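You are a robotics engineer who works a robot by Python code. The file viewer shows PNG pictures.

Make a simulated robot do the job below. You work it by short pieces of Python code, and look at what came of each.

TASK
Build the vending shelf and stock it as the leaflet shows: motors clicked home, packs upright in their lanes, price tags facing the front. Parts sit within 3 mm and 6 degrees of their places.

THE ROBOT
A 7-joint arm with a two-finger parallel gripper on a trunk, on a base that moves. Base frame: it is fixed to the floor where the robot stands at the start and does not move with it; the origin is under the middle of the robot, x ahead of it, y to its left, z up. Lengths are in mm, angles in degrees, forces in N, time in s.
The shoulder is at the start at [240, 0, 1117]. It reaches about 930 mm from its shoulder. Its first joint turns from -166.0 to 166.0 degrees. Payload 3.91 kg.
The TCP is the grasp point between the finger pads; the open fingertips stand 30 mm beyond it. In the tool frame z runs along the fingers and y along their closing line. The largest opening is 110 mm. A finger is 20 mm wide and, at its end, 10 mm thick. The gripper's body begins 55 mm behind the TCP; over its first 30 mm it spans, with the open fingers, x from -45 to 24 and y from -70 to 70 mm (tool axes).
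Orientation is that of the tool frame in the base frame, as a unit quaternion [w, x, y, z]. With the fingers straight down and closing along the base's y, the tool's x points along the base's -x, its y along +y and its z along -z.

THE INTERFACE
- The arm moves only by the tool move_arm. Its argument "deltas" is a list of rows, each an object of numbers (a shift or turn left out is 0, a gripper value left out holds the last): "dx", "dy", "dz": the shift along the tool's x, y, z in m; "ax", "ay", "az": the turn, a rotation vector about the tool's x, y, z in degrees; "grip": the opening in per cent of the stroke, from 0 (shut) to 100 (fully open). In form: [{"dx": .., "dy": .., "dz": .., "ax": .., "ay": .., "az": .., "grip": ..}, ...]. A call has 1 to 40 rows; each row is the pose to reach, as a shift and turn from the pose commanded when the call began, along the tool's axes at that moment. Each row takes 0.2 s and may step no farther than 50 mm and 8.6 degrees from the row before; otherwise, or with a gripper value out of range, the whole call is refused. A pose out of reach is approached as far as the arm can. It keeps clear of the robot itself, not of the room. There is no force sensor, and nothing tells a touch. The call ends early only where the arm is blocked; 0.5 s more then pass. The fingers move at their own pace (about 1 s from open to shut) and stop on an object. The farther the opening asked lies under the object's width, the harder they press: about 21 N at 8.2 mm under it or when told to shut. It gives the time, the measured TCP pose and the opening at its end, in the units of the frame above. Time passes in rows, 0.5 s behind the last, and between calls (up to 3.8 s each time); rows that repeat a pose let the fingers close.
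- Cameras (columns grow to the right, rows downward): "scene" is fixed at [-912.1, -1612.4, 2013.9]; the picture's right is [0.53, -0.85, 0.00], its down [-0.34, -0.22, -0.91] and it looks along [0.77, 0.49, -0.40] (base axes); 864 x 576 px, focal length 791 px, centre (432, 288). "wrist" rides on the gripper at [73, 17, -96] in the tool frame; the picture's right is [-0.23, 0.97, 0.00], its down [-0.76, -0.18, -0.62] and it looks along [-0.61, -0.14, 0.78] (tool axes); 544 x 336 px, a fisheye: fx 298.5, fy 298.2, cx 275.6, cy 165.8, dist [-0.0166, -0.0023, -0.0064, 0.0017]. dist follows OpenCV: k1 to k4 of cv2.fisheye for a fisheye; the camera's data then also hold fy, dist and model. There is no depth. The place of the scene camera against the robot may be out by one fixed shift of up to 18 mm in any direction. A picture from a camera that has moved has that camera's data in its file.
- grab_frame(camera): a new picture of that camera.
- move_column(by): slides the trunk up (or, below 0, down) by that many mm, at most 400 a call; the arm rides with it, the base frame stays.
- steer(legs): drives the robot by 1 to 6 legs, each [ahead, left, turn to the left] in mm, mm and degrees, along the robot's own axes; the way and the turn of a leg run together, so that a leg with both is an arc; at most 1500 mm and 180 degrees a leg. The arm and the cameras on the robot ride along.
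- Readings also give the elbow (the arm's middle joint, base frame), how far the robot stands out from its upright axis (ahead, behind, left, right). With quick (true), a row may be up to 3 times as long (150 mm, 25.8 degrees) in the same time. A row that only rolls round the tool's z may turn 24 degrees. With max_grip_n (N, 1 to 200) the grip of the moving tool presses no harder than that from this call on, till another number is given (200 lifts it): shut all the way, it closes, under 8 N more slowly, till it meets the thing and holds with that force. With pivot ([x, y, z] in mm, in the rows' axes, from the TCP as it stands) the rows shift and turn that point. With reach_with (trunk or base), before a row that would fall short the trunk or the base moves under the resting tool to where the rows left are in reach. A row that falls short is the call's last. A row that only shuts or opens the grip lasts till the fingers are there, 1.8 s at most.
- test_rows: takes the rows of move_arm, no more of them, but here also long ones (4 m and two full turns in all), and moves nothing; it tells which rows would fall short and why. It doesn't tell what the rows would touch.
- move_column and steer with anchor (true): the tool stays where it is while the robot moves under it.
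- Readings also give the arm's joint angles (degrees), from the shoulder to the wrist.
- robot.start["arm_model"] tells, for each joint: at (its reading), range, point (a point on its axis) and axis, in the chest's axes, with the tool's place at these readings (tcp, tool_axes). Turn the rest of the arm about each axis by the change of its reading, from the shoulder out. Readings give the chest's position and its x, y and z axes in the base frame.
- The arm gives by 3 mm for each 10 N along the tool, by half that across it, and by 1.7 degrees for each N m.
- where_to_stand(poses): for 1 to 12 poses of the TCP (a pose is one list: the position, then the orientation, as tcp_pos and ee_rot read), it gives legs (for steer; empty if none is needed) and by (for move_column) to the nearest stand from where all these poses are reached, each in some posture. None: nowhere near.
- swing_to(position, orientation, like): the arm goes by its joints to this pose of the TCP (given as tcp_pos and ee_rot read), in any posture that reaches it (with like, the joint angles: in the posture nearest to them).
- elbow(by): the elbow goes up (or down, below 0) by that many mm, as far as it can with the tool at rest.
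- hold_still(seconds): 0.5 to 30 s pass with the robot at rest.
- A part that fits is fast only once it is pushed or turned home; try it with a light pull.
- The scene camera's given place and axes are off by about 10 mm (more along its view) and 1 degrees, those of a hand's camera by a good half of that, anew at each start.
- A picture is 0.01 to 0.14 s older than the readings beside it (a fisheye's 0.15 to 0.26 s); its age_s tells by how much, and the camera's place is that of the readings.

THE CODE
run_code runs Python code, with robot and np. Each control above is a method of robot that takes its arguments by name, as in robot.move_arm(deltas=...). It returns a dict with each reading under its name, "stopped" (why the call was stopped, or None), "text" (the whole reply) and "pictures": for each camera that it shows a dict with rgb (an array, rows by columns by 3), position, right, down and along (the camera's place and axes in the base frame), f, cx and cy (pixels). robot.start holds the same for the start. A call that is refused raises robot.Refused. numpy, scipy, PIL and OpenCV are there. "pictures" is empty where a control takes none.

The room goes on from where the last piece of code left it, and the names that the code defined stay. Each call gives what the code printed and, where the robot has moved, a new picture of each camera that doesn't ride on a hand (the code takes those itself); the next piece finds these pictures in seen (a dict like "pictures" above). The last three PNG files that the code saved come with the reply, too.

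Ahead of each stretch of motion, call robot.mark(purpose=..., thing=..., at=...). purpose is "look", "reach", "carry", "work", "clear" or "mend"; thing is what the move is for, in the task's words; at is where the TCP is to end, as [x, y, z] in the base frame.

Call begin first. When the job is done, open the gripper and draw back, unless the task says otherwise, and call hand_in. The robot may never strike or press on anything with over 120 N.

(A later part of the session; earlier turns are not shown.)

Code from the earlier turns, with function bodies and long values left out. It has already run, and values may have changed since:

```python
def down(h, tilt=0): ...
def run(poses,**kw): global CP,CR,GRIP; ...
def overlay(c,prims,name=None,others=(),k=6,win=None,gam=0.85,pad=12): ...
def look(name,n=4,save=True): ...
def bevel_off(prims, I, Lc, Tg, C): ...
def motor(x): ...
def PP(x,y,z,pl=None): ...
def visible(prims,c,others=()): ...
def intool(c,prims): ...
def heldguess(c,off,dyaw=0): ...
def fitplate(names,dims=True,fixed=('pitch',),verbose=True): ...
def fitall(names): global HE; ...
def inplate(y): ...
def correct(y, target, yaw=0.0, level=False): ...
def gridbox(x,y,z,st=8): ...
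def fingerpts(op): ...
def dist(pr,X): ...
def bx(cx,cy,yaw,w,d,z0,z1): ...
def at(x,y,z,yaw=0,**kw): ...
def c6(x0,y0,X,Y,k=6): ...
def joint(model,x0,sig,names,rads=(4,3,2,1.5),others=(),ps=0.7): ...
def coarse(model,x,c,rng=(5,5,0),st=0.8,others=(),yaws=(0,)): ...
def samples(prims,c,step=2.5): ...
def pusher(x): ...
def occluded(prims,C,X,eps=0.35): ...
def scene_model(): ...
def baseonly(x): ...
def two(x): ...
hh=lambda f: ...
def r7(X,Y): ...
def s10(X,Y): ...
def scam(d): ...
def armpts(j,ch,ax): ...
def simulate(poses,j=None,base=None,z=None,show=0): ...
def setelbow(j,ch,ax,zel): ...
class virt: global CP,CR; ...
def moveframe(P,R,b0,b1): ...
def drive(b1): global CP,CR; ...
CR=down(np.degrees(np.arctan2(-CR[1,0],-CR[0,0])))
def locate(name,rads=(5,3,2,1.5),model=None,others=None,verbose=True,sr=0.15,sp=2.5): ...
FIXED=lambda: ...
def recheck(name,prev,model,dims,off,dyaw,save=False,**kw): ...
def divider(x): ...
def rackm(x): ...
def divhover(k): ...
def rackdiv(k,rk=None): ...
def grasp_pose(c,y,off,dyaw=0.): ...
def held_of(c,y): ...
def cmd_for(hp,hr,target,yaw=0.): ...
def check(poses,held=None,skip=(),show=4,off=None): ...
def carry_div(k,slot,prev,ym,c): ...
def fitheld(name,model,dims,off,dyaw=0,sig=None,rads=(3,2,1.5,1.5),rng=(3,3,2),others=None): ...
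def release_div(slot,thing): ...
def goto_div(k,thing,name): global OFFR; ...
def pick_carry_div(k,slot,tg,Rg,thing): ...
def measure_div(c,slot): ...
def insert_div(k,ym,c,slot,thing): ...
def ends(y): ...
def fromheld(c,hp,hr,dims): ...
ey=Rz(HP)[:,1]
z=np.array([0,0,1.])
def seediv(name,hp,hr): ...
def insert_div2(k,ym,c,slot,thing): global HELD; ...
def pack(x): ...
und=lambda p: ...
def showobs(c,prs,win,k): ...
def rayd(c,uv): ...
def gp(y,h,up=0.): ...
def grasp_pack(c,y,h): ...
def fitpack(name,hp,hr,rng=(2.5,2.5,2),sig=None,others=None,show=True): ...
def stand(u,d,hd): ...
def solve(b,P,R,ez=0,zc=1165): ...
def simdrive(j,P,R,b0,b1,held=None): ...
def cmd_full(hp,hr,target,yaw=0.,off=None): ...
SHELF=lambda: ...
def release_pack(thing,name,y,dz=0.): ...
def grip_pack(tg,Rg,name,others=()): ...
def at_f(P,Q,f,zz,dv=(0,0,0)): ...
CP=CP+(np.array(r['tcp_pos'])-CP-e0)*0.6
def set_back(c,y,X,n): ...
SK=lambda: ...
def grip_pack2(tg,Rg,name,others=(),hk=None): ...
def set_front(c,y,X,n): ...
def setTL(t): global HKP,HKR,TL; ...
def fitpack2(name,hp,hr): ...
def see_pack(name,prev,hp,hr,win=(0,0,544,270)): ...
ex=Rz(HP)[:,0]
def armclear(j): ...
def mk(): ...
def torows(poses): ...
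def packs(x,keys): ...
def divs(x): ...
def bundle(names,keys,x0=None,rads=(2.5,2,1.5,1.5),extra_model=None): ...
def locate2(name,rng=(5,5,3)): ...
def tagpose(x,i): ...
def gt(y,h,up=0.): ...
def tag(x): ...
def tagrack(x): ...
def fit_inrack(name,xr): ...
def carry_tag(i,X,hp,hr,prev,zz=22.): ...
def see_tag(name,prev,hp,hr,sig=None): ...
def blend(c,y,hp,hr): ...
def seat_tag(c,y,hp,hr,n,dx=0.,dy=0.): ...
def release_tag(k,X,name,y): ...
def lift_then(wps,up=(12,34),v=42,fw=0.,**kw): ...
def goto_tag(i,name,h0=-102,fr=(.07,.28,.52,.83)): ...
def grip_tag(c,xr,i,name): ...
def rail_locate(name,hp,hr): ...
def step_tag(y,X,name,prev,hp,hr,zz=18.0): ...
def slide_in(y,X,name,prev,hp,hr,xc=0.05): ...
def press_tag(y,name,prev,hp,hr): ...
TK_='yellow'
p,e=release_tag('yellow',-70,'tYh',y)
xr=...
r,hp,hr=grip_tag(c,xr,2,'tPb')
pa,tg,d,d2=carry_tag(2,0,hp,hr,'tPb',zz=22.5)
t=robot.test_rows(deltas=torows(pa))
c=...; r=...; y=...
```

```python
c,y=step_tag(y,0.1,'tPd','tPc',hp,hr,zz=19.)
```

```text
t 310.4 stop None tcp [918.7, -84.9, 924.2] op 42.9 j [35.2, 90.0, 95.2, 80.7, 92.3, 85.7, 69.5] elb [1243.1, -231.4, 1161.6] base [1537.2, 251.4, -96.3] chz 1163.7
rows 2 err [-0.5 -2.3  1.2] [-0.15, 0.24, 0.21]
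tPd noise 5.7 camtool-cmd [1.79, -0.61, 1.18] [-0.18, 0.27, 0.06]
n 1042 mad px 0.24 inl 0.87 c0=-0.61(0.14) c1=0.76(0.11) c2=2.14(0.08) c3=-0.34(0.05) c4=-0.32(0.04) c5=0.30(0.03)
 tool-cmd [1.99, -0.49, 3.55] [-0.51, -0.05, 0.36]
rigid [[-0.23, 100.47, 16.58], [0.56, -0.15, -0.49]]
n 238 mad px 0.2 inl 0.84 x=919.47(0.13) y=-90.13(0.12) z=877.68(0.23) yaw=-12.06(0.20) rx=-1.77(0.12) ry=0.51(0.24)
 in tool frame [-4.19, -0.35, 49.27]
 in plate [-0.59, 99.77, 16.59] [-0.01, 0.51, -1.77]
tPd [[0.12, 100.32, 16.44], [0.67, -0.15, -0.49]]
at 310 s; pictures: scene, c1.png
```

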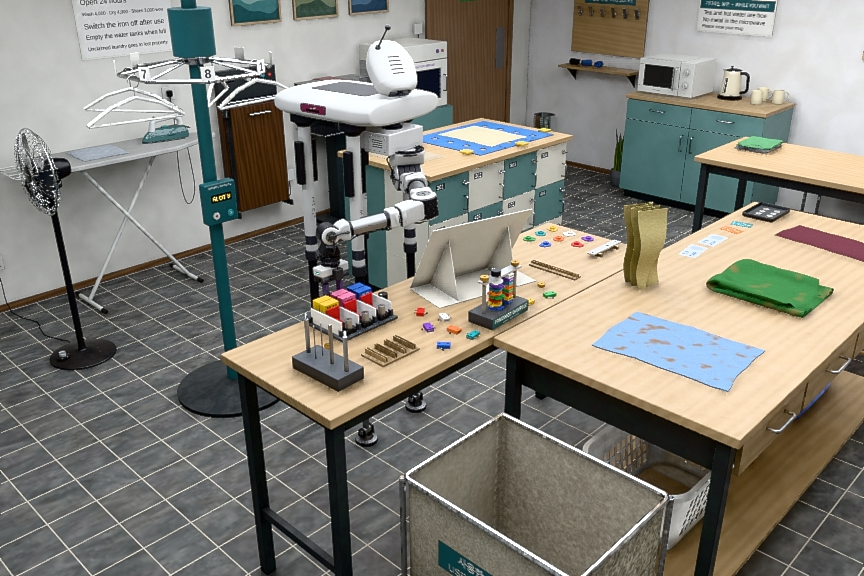

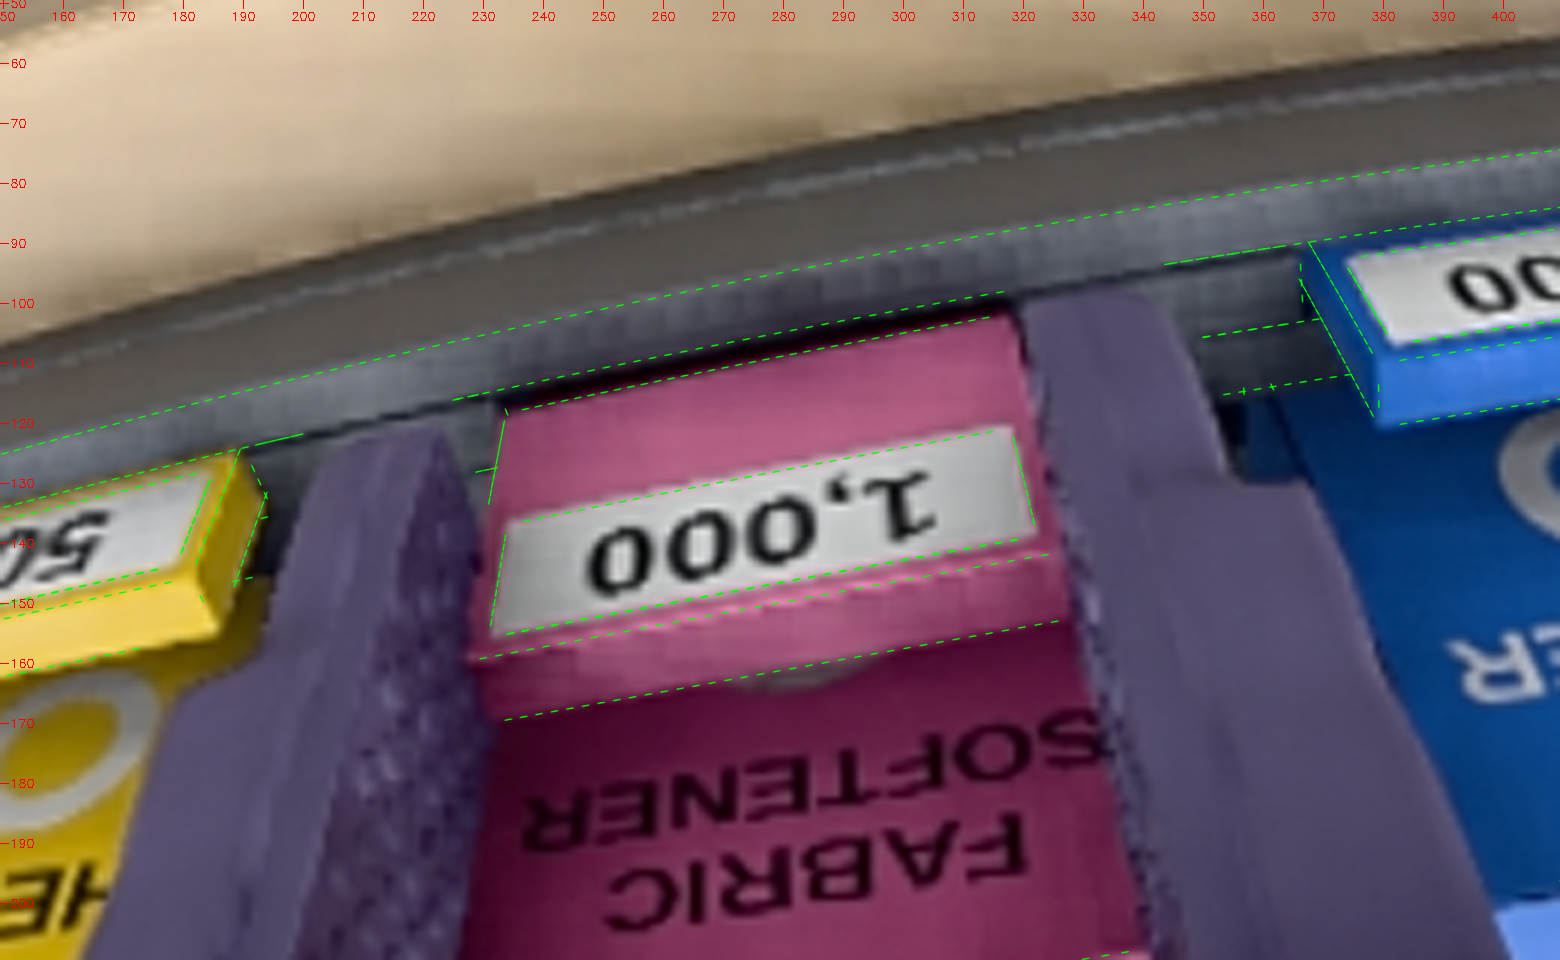

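```python
TK_='pink';c,y=slide_in(y,0,'tPe','tPd',hp,hr,xc=0.35)
if inplate(y)[0][2]<13.8: c,y=press_tag(y,'tPf','tPe',hp,hr)
```

```text
t 311.4 stop None tcp [918.3, -82.4, 919.6] op 42.9 j [35.5, 89.6, 95.5, 80.3, 92.5, 85.4, 69.5] elb [1242.9, -232.9, 1158.6] base [1537.2, 251.4, -96.3] chz 1163.7
rows 4 err [-1.2 -0.1  1.5] [-0.24, 0.17, 0.21]
tPe noise 3.8 camtool-cmd [-0.47, 0.59, 2.26] [-0.14, 0.24, 0.13]
n 1017 mad px 0.24 inl 0.9 c0=0.92(0.13) c1=-0.48(0.10) c2=0.79(0.09) c3=-0.27(0.05) c4=-0.33(0.04) c5=0.26(0.03)
 tool-cmd [1.23, -0.42, 3.19] [-0.41, -0.09, 0.39]
rigid [[-0.76, 100.85, 11.27], [0.59, -0.17, -0.39]]
n 202 mad px 0.13 inl 0.98 x=919.48(0.15) y=-88.89(0.14) z=872.08(0.24) yaw=-11.63(0.23) rx=0.20(0.21) ry=-0.08(0.28)
 in tool frame [-3.34, -0.07, 49.51]
 in plate [-0.84, 100.98, 10.99] [0.42, -0.08, 0.2]
tPe [[0.51, 101.22, 12.21], [0.7, -0.17, -0.4]]
t 312.2 stop None tcp [918.6, -82.1, 910.0] op 42.9 j [35.6, 88.9, 96.1, 80.0, 93.1, 84.7, 69.5] elb [1245.4, -229.9, 1153.9] base [1537.2, 251.4, -96.3] chz 1165.1
rows 3 err [-0.9  0.2  6.1] [-0.24, 0.17, 0.21]
tPf noise 3.2 camtool-cmd [0.67, -0.57, 6.58] [-0.24, 0.21, 0.13]
n 911 mad px 0.26 inl 0.9 c0=0.32(0.14) c1=1.05(0.10) c2=1.18(0.10) c3=-0.08(0.05) c4=-0.16(0.04) c5=0.24(0.03)
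 tool-cmd [1.5, 0.23, 7.77] [-0.32, 0.05, 0.37]
rigid [[-0.76, 101.6, 1.63], [0.57, -0.01, -0.32]]
n 193 mad px 0.13 inl 0.98 x=919.66(0.18) y=-88.20(0.14) z=862.42(0.24) yaw=-11.63(0.29) rx=0.25(0.22) ry=0.02(0.36)
 in tool frame [-3.38, -0.04, 49.53]
 in plate [-0.81, 101.7, 1.33] [0.42, 0.02, 0.25]
at 312 s; pictures: scene, c1.png
```

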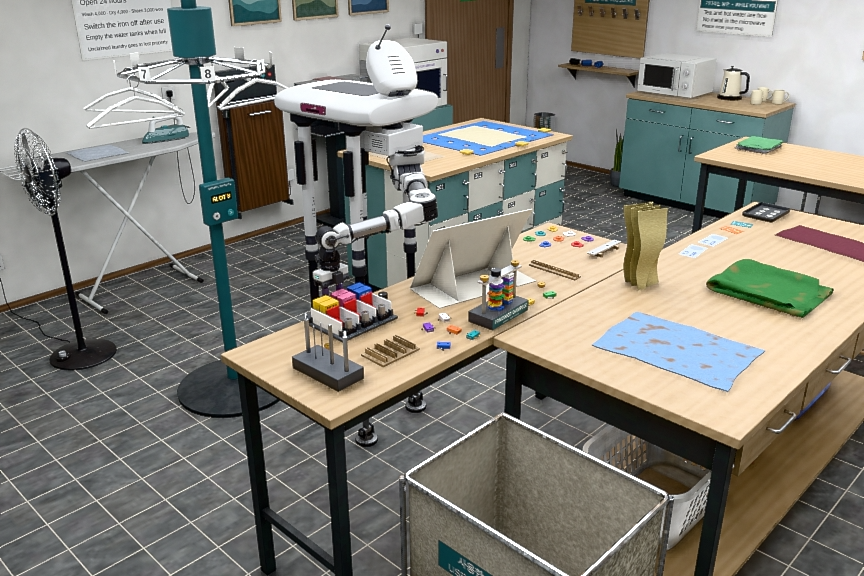

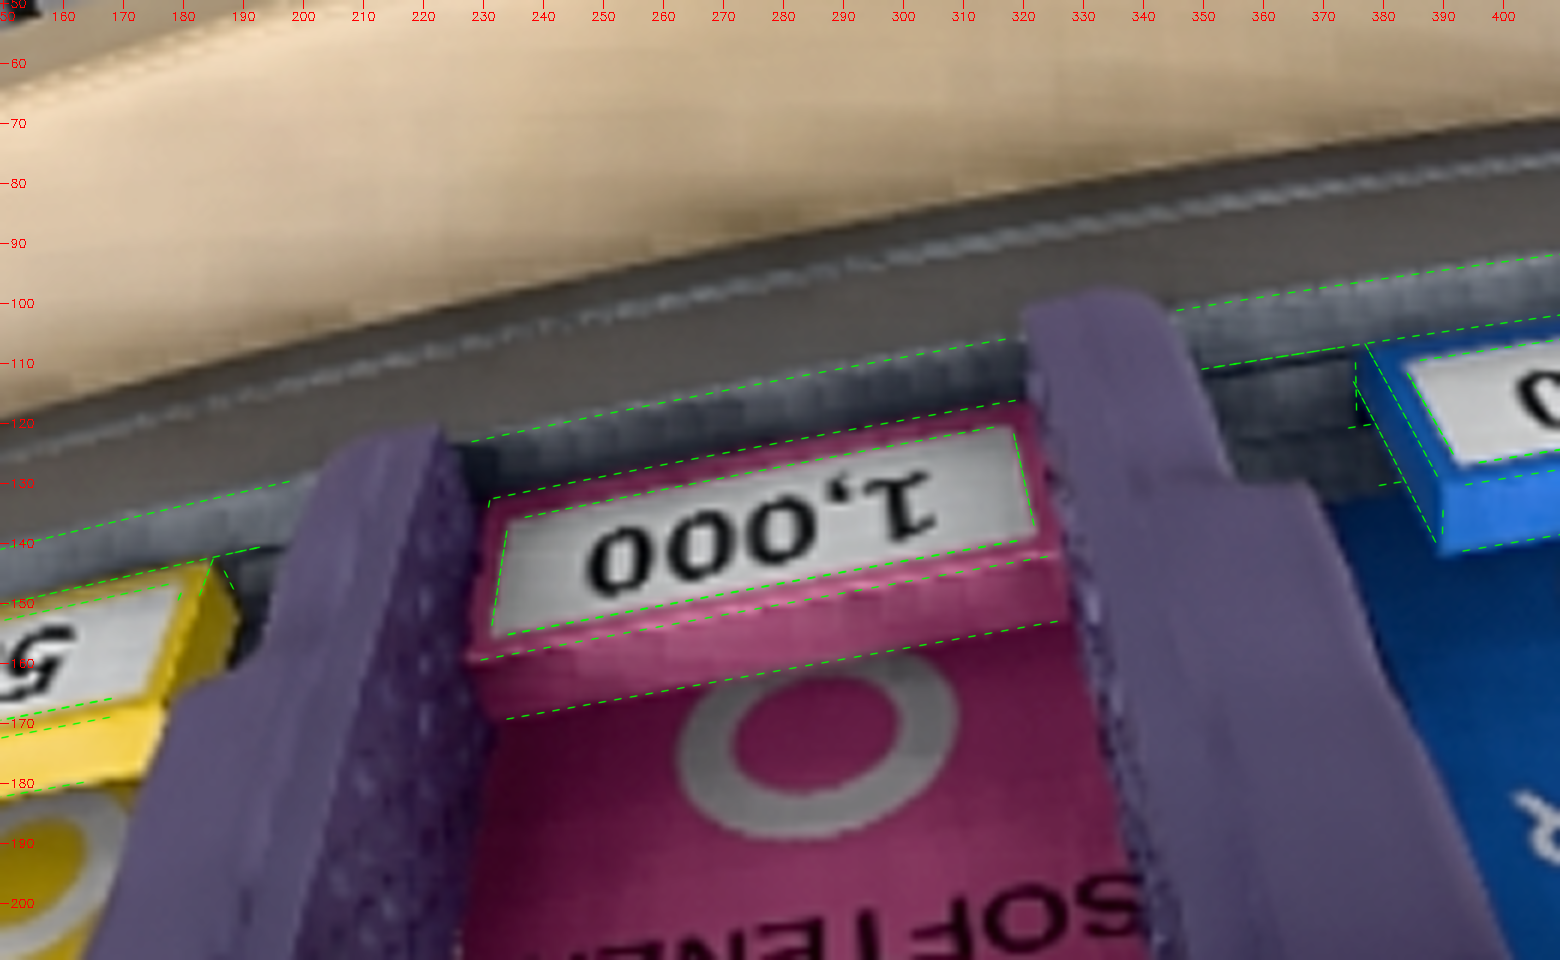

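```python
p,e=release_tag('pink',0,'tPh',y)
OFF=np.array([1.5,0.,3.]);fin=PP(0,105,190)
pa=lift_then([(CP+z*85+ey*10,None),(fin,down(-102,-4))],up=(16,50),fw=8,v=40,grip=100,g0=0.15,g1=1.0)
d=check(pa);simulate(pa)
if d>2:
    robot.mark(purpose='clear',thing='vending shelf',at=fin.round().tolist());r=run(pa);look('fin',n=10);c=locate2('fin')
    overlay(c,SHELF(),'c1',k=5,win=(130,10,440,250))
```

```text
t 312.8 stop None tcp [917.2, -81.2, 909.8] op 52.7 j [35.8, 89.0, 96.3, 80.0, 93.1, 84.7, 69.4] elb [1242.8, -232.7, 1154.8] base [1537.1, 251.4, -96.3] chz 1162.7
rows 1 err [-2.3  1.1  3.9] [-0.33, 0.1, 0.12]
tPh noise 5.3 camtool-cmd [-0.48, 0.17, 4.27] [-0.42, 0.16, 0.1]
n 909 mad px 0.31 inl 0.83 c0=1.82(0.12) c1=0.38(0.10) c2=1.05(0.10) c3=-0.09(0.05) c4=-0.13(0.04) c5=0.12(0.03)
 tool-cmd [1.67, 0.35, 5.35] [-0.51, 0.03, 0.21]
n 227 mad px 0.15 inl 0.95 x=919.81(0.16) y=-88.35(0.13) z=861.86(0.21) yaw=-11.87(0.27) rx=0.18(0.21) ry=-0.07(0.32)
pink [ -0.6 101.6   0.8] [ 0.2 -0.1  0.2]
clear [(('pink tag ', 'fing'), (4.4, 0)), (('shelf', 'fing'), (6.8, 0)), (('div-35', 'fing'), (7.4, 0)), (('div35', 'fing'), (7.5, 0))]
arm clear (49, 'leaflet', 0) err 0.0 jmin [34.3 90.  85.2 76.6 80.  85.8 68.5] jmax [35.5 97.4 95.3 81.8 92.  95.3 73.8]
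t 314.5 stop None tcp [922.0, -84.4, 1055.3] op 109.8 j [34.2, 96.8, 84.3, 77.3, 81.2, 95.6, 73.1] elb [1251.2, -235.5, 1212.3] base [1537.2, 251.4, -96.3] chz 1165.6
rows 6 err [0.9 0.7 4.2] [-0.28, 0.53, 0.16]
fin noise 3.7 camtool-cmd [1.14, 2.3, 4.7] [-0.21, 0.41, 0.01]
n 2206 mad px 0.28 inl 0.79 c0=0.99(0.13) c1=-0.38(0.11) c2=-2.59(0.10) c3=-0.07(0.03) c4=-0.17(0.03) c5=0.26(0.01)
 tool-cmd [2.66, 1.67, 2.09] [-0.28, 0.24, 0.28]
at 314 s; pictures: scene, w.png, c1.png
```

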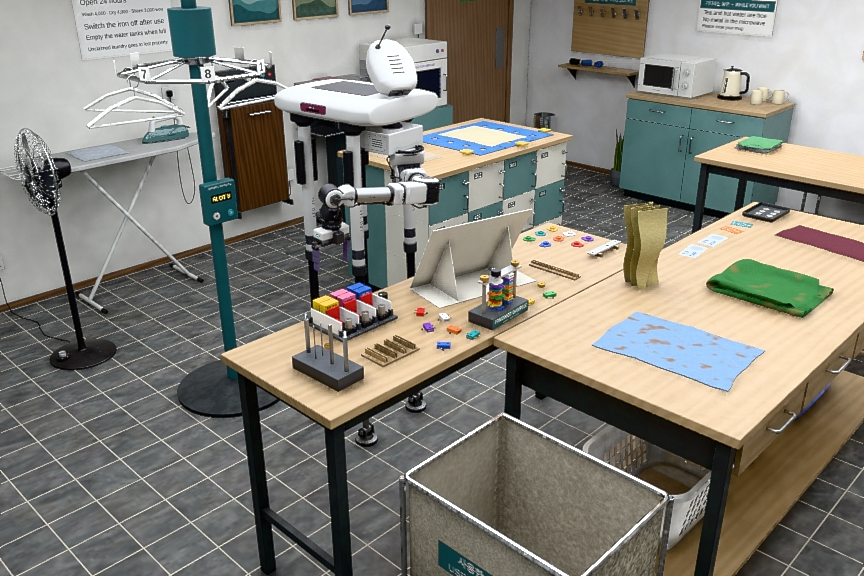

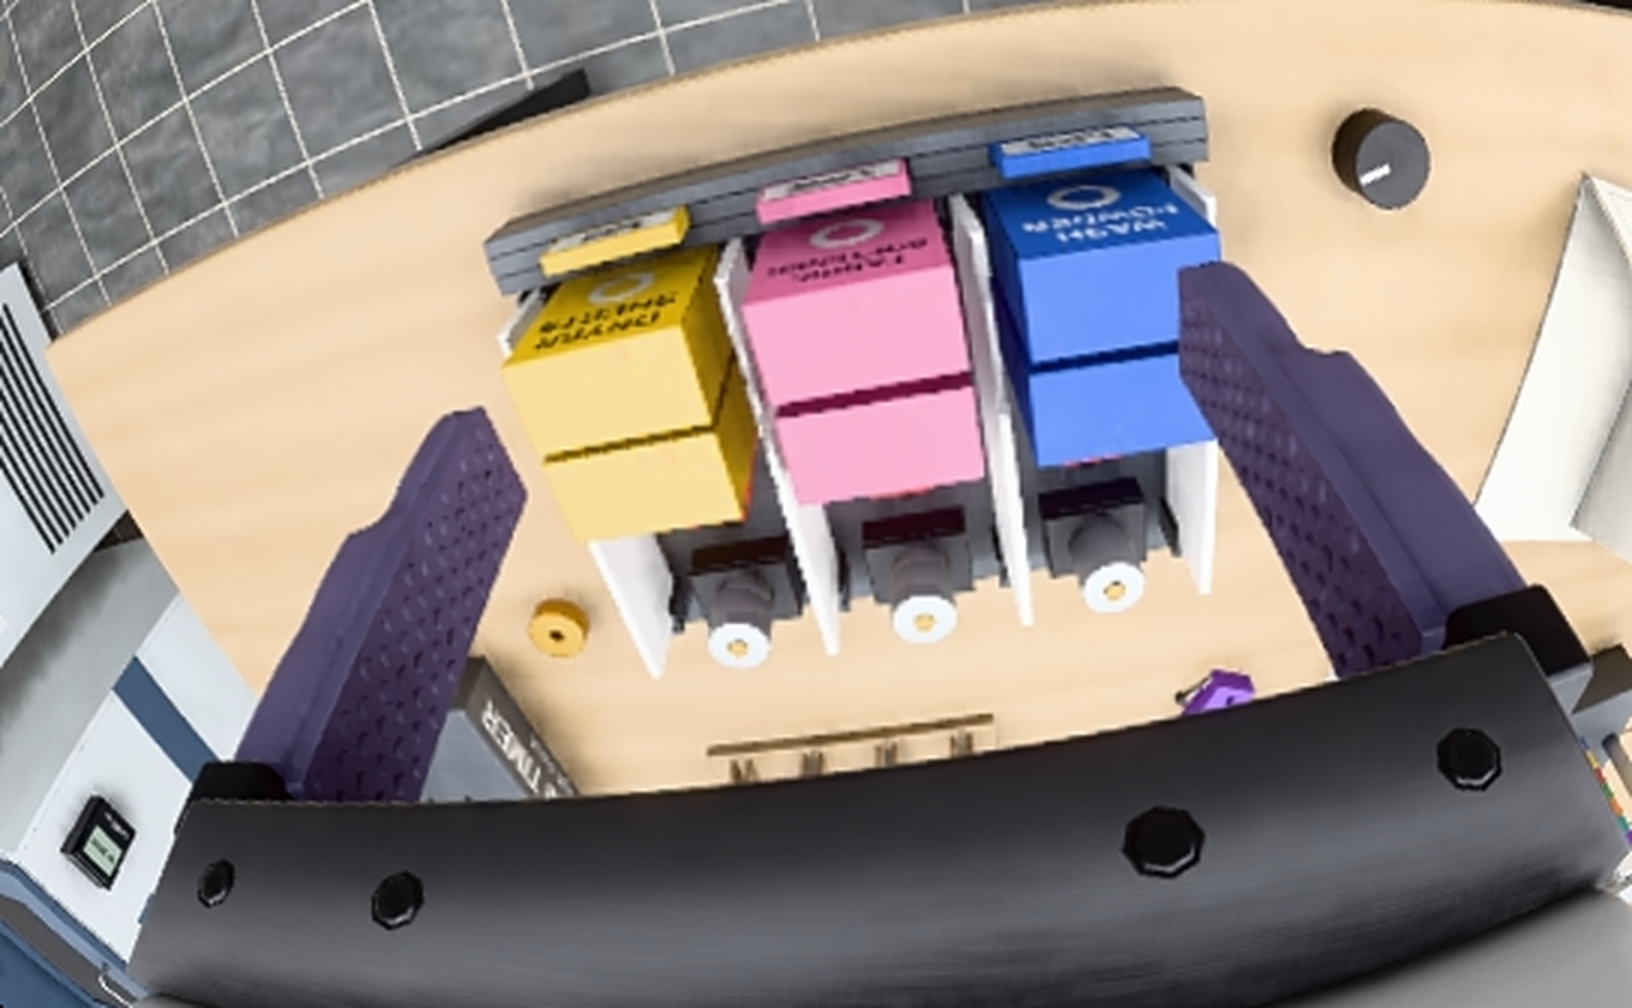

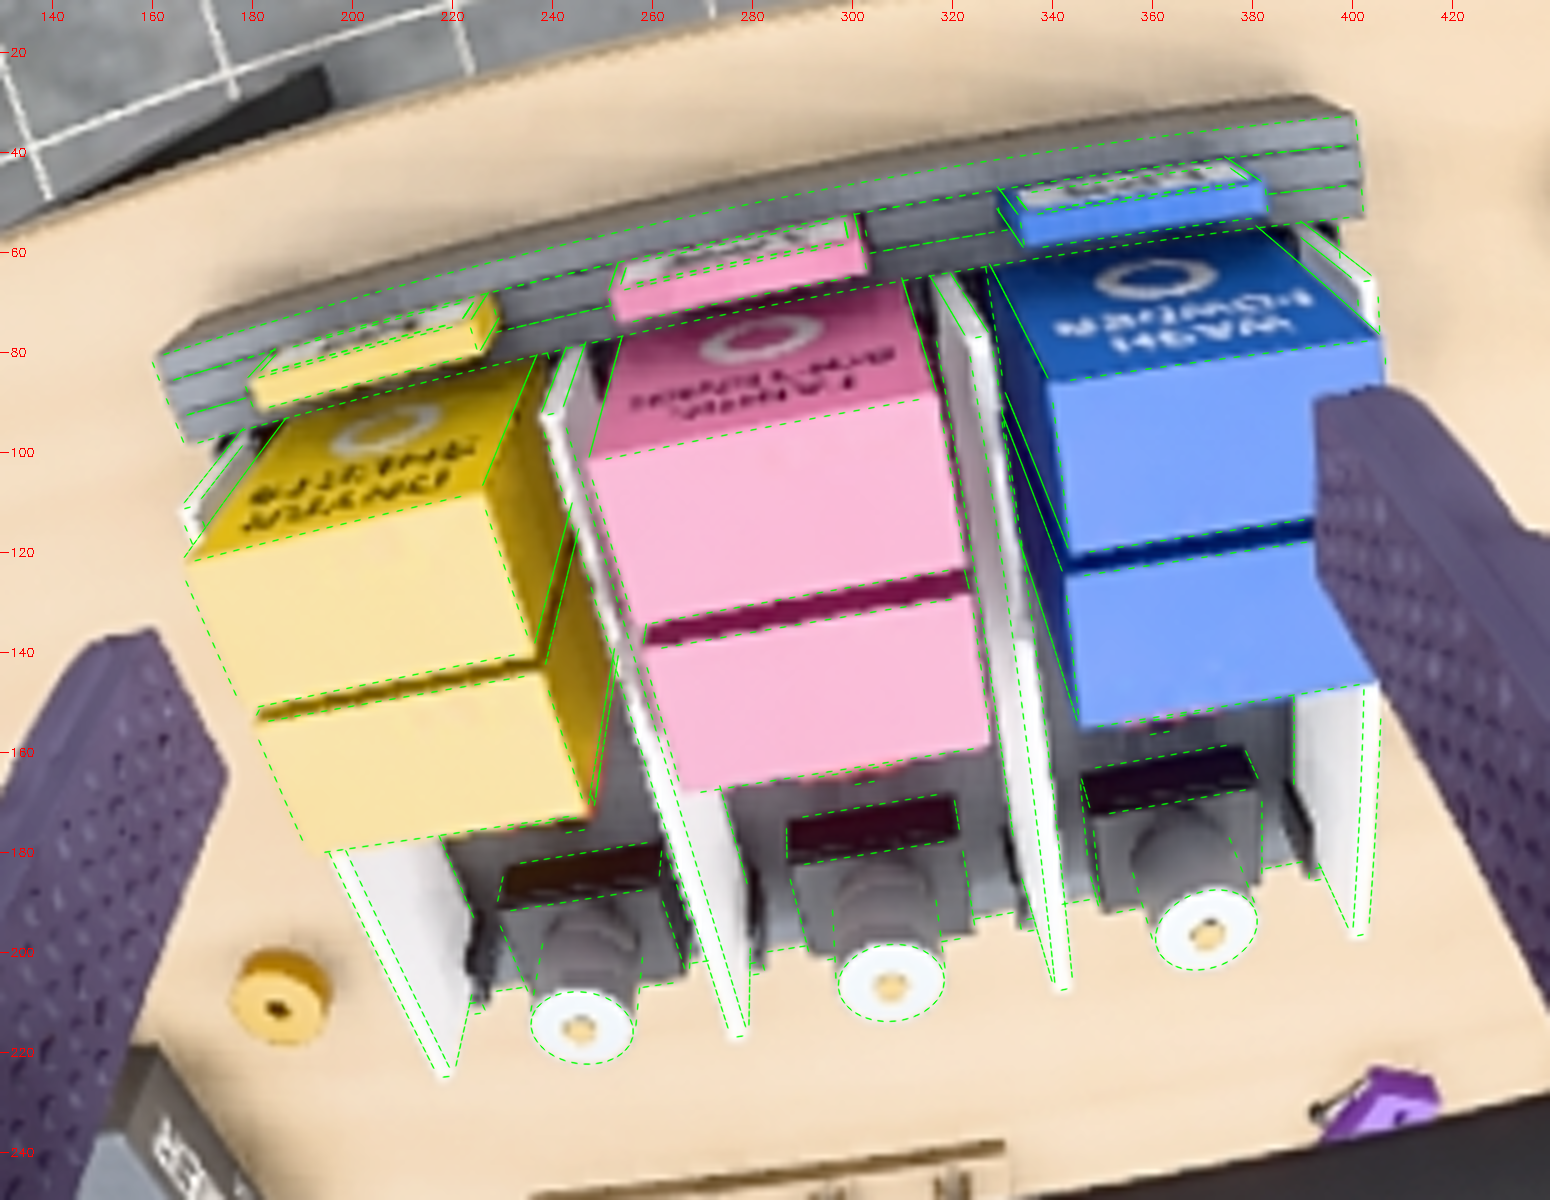

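Request:
hand_in()

```text
Handed in.
```

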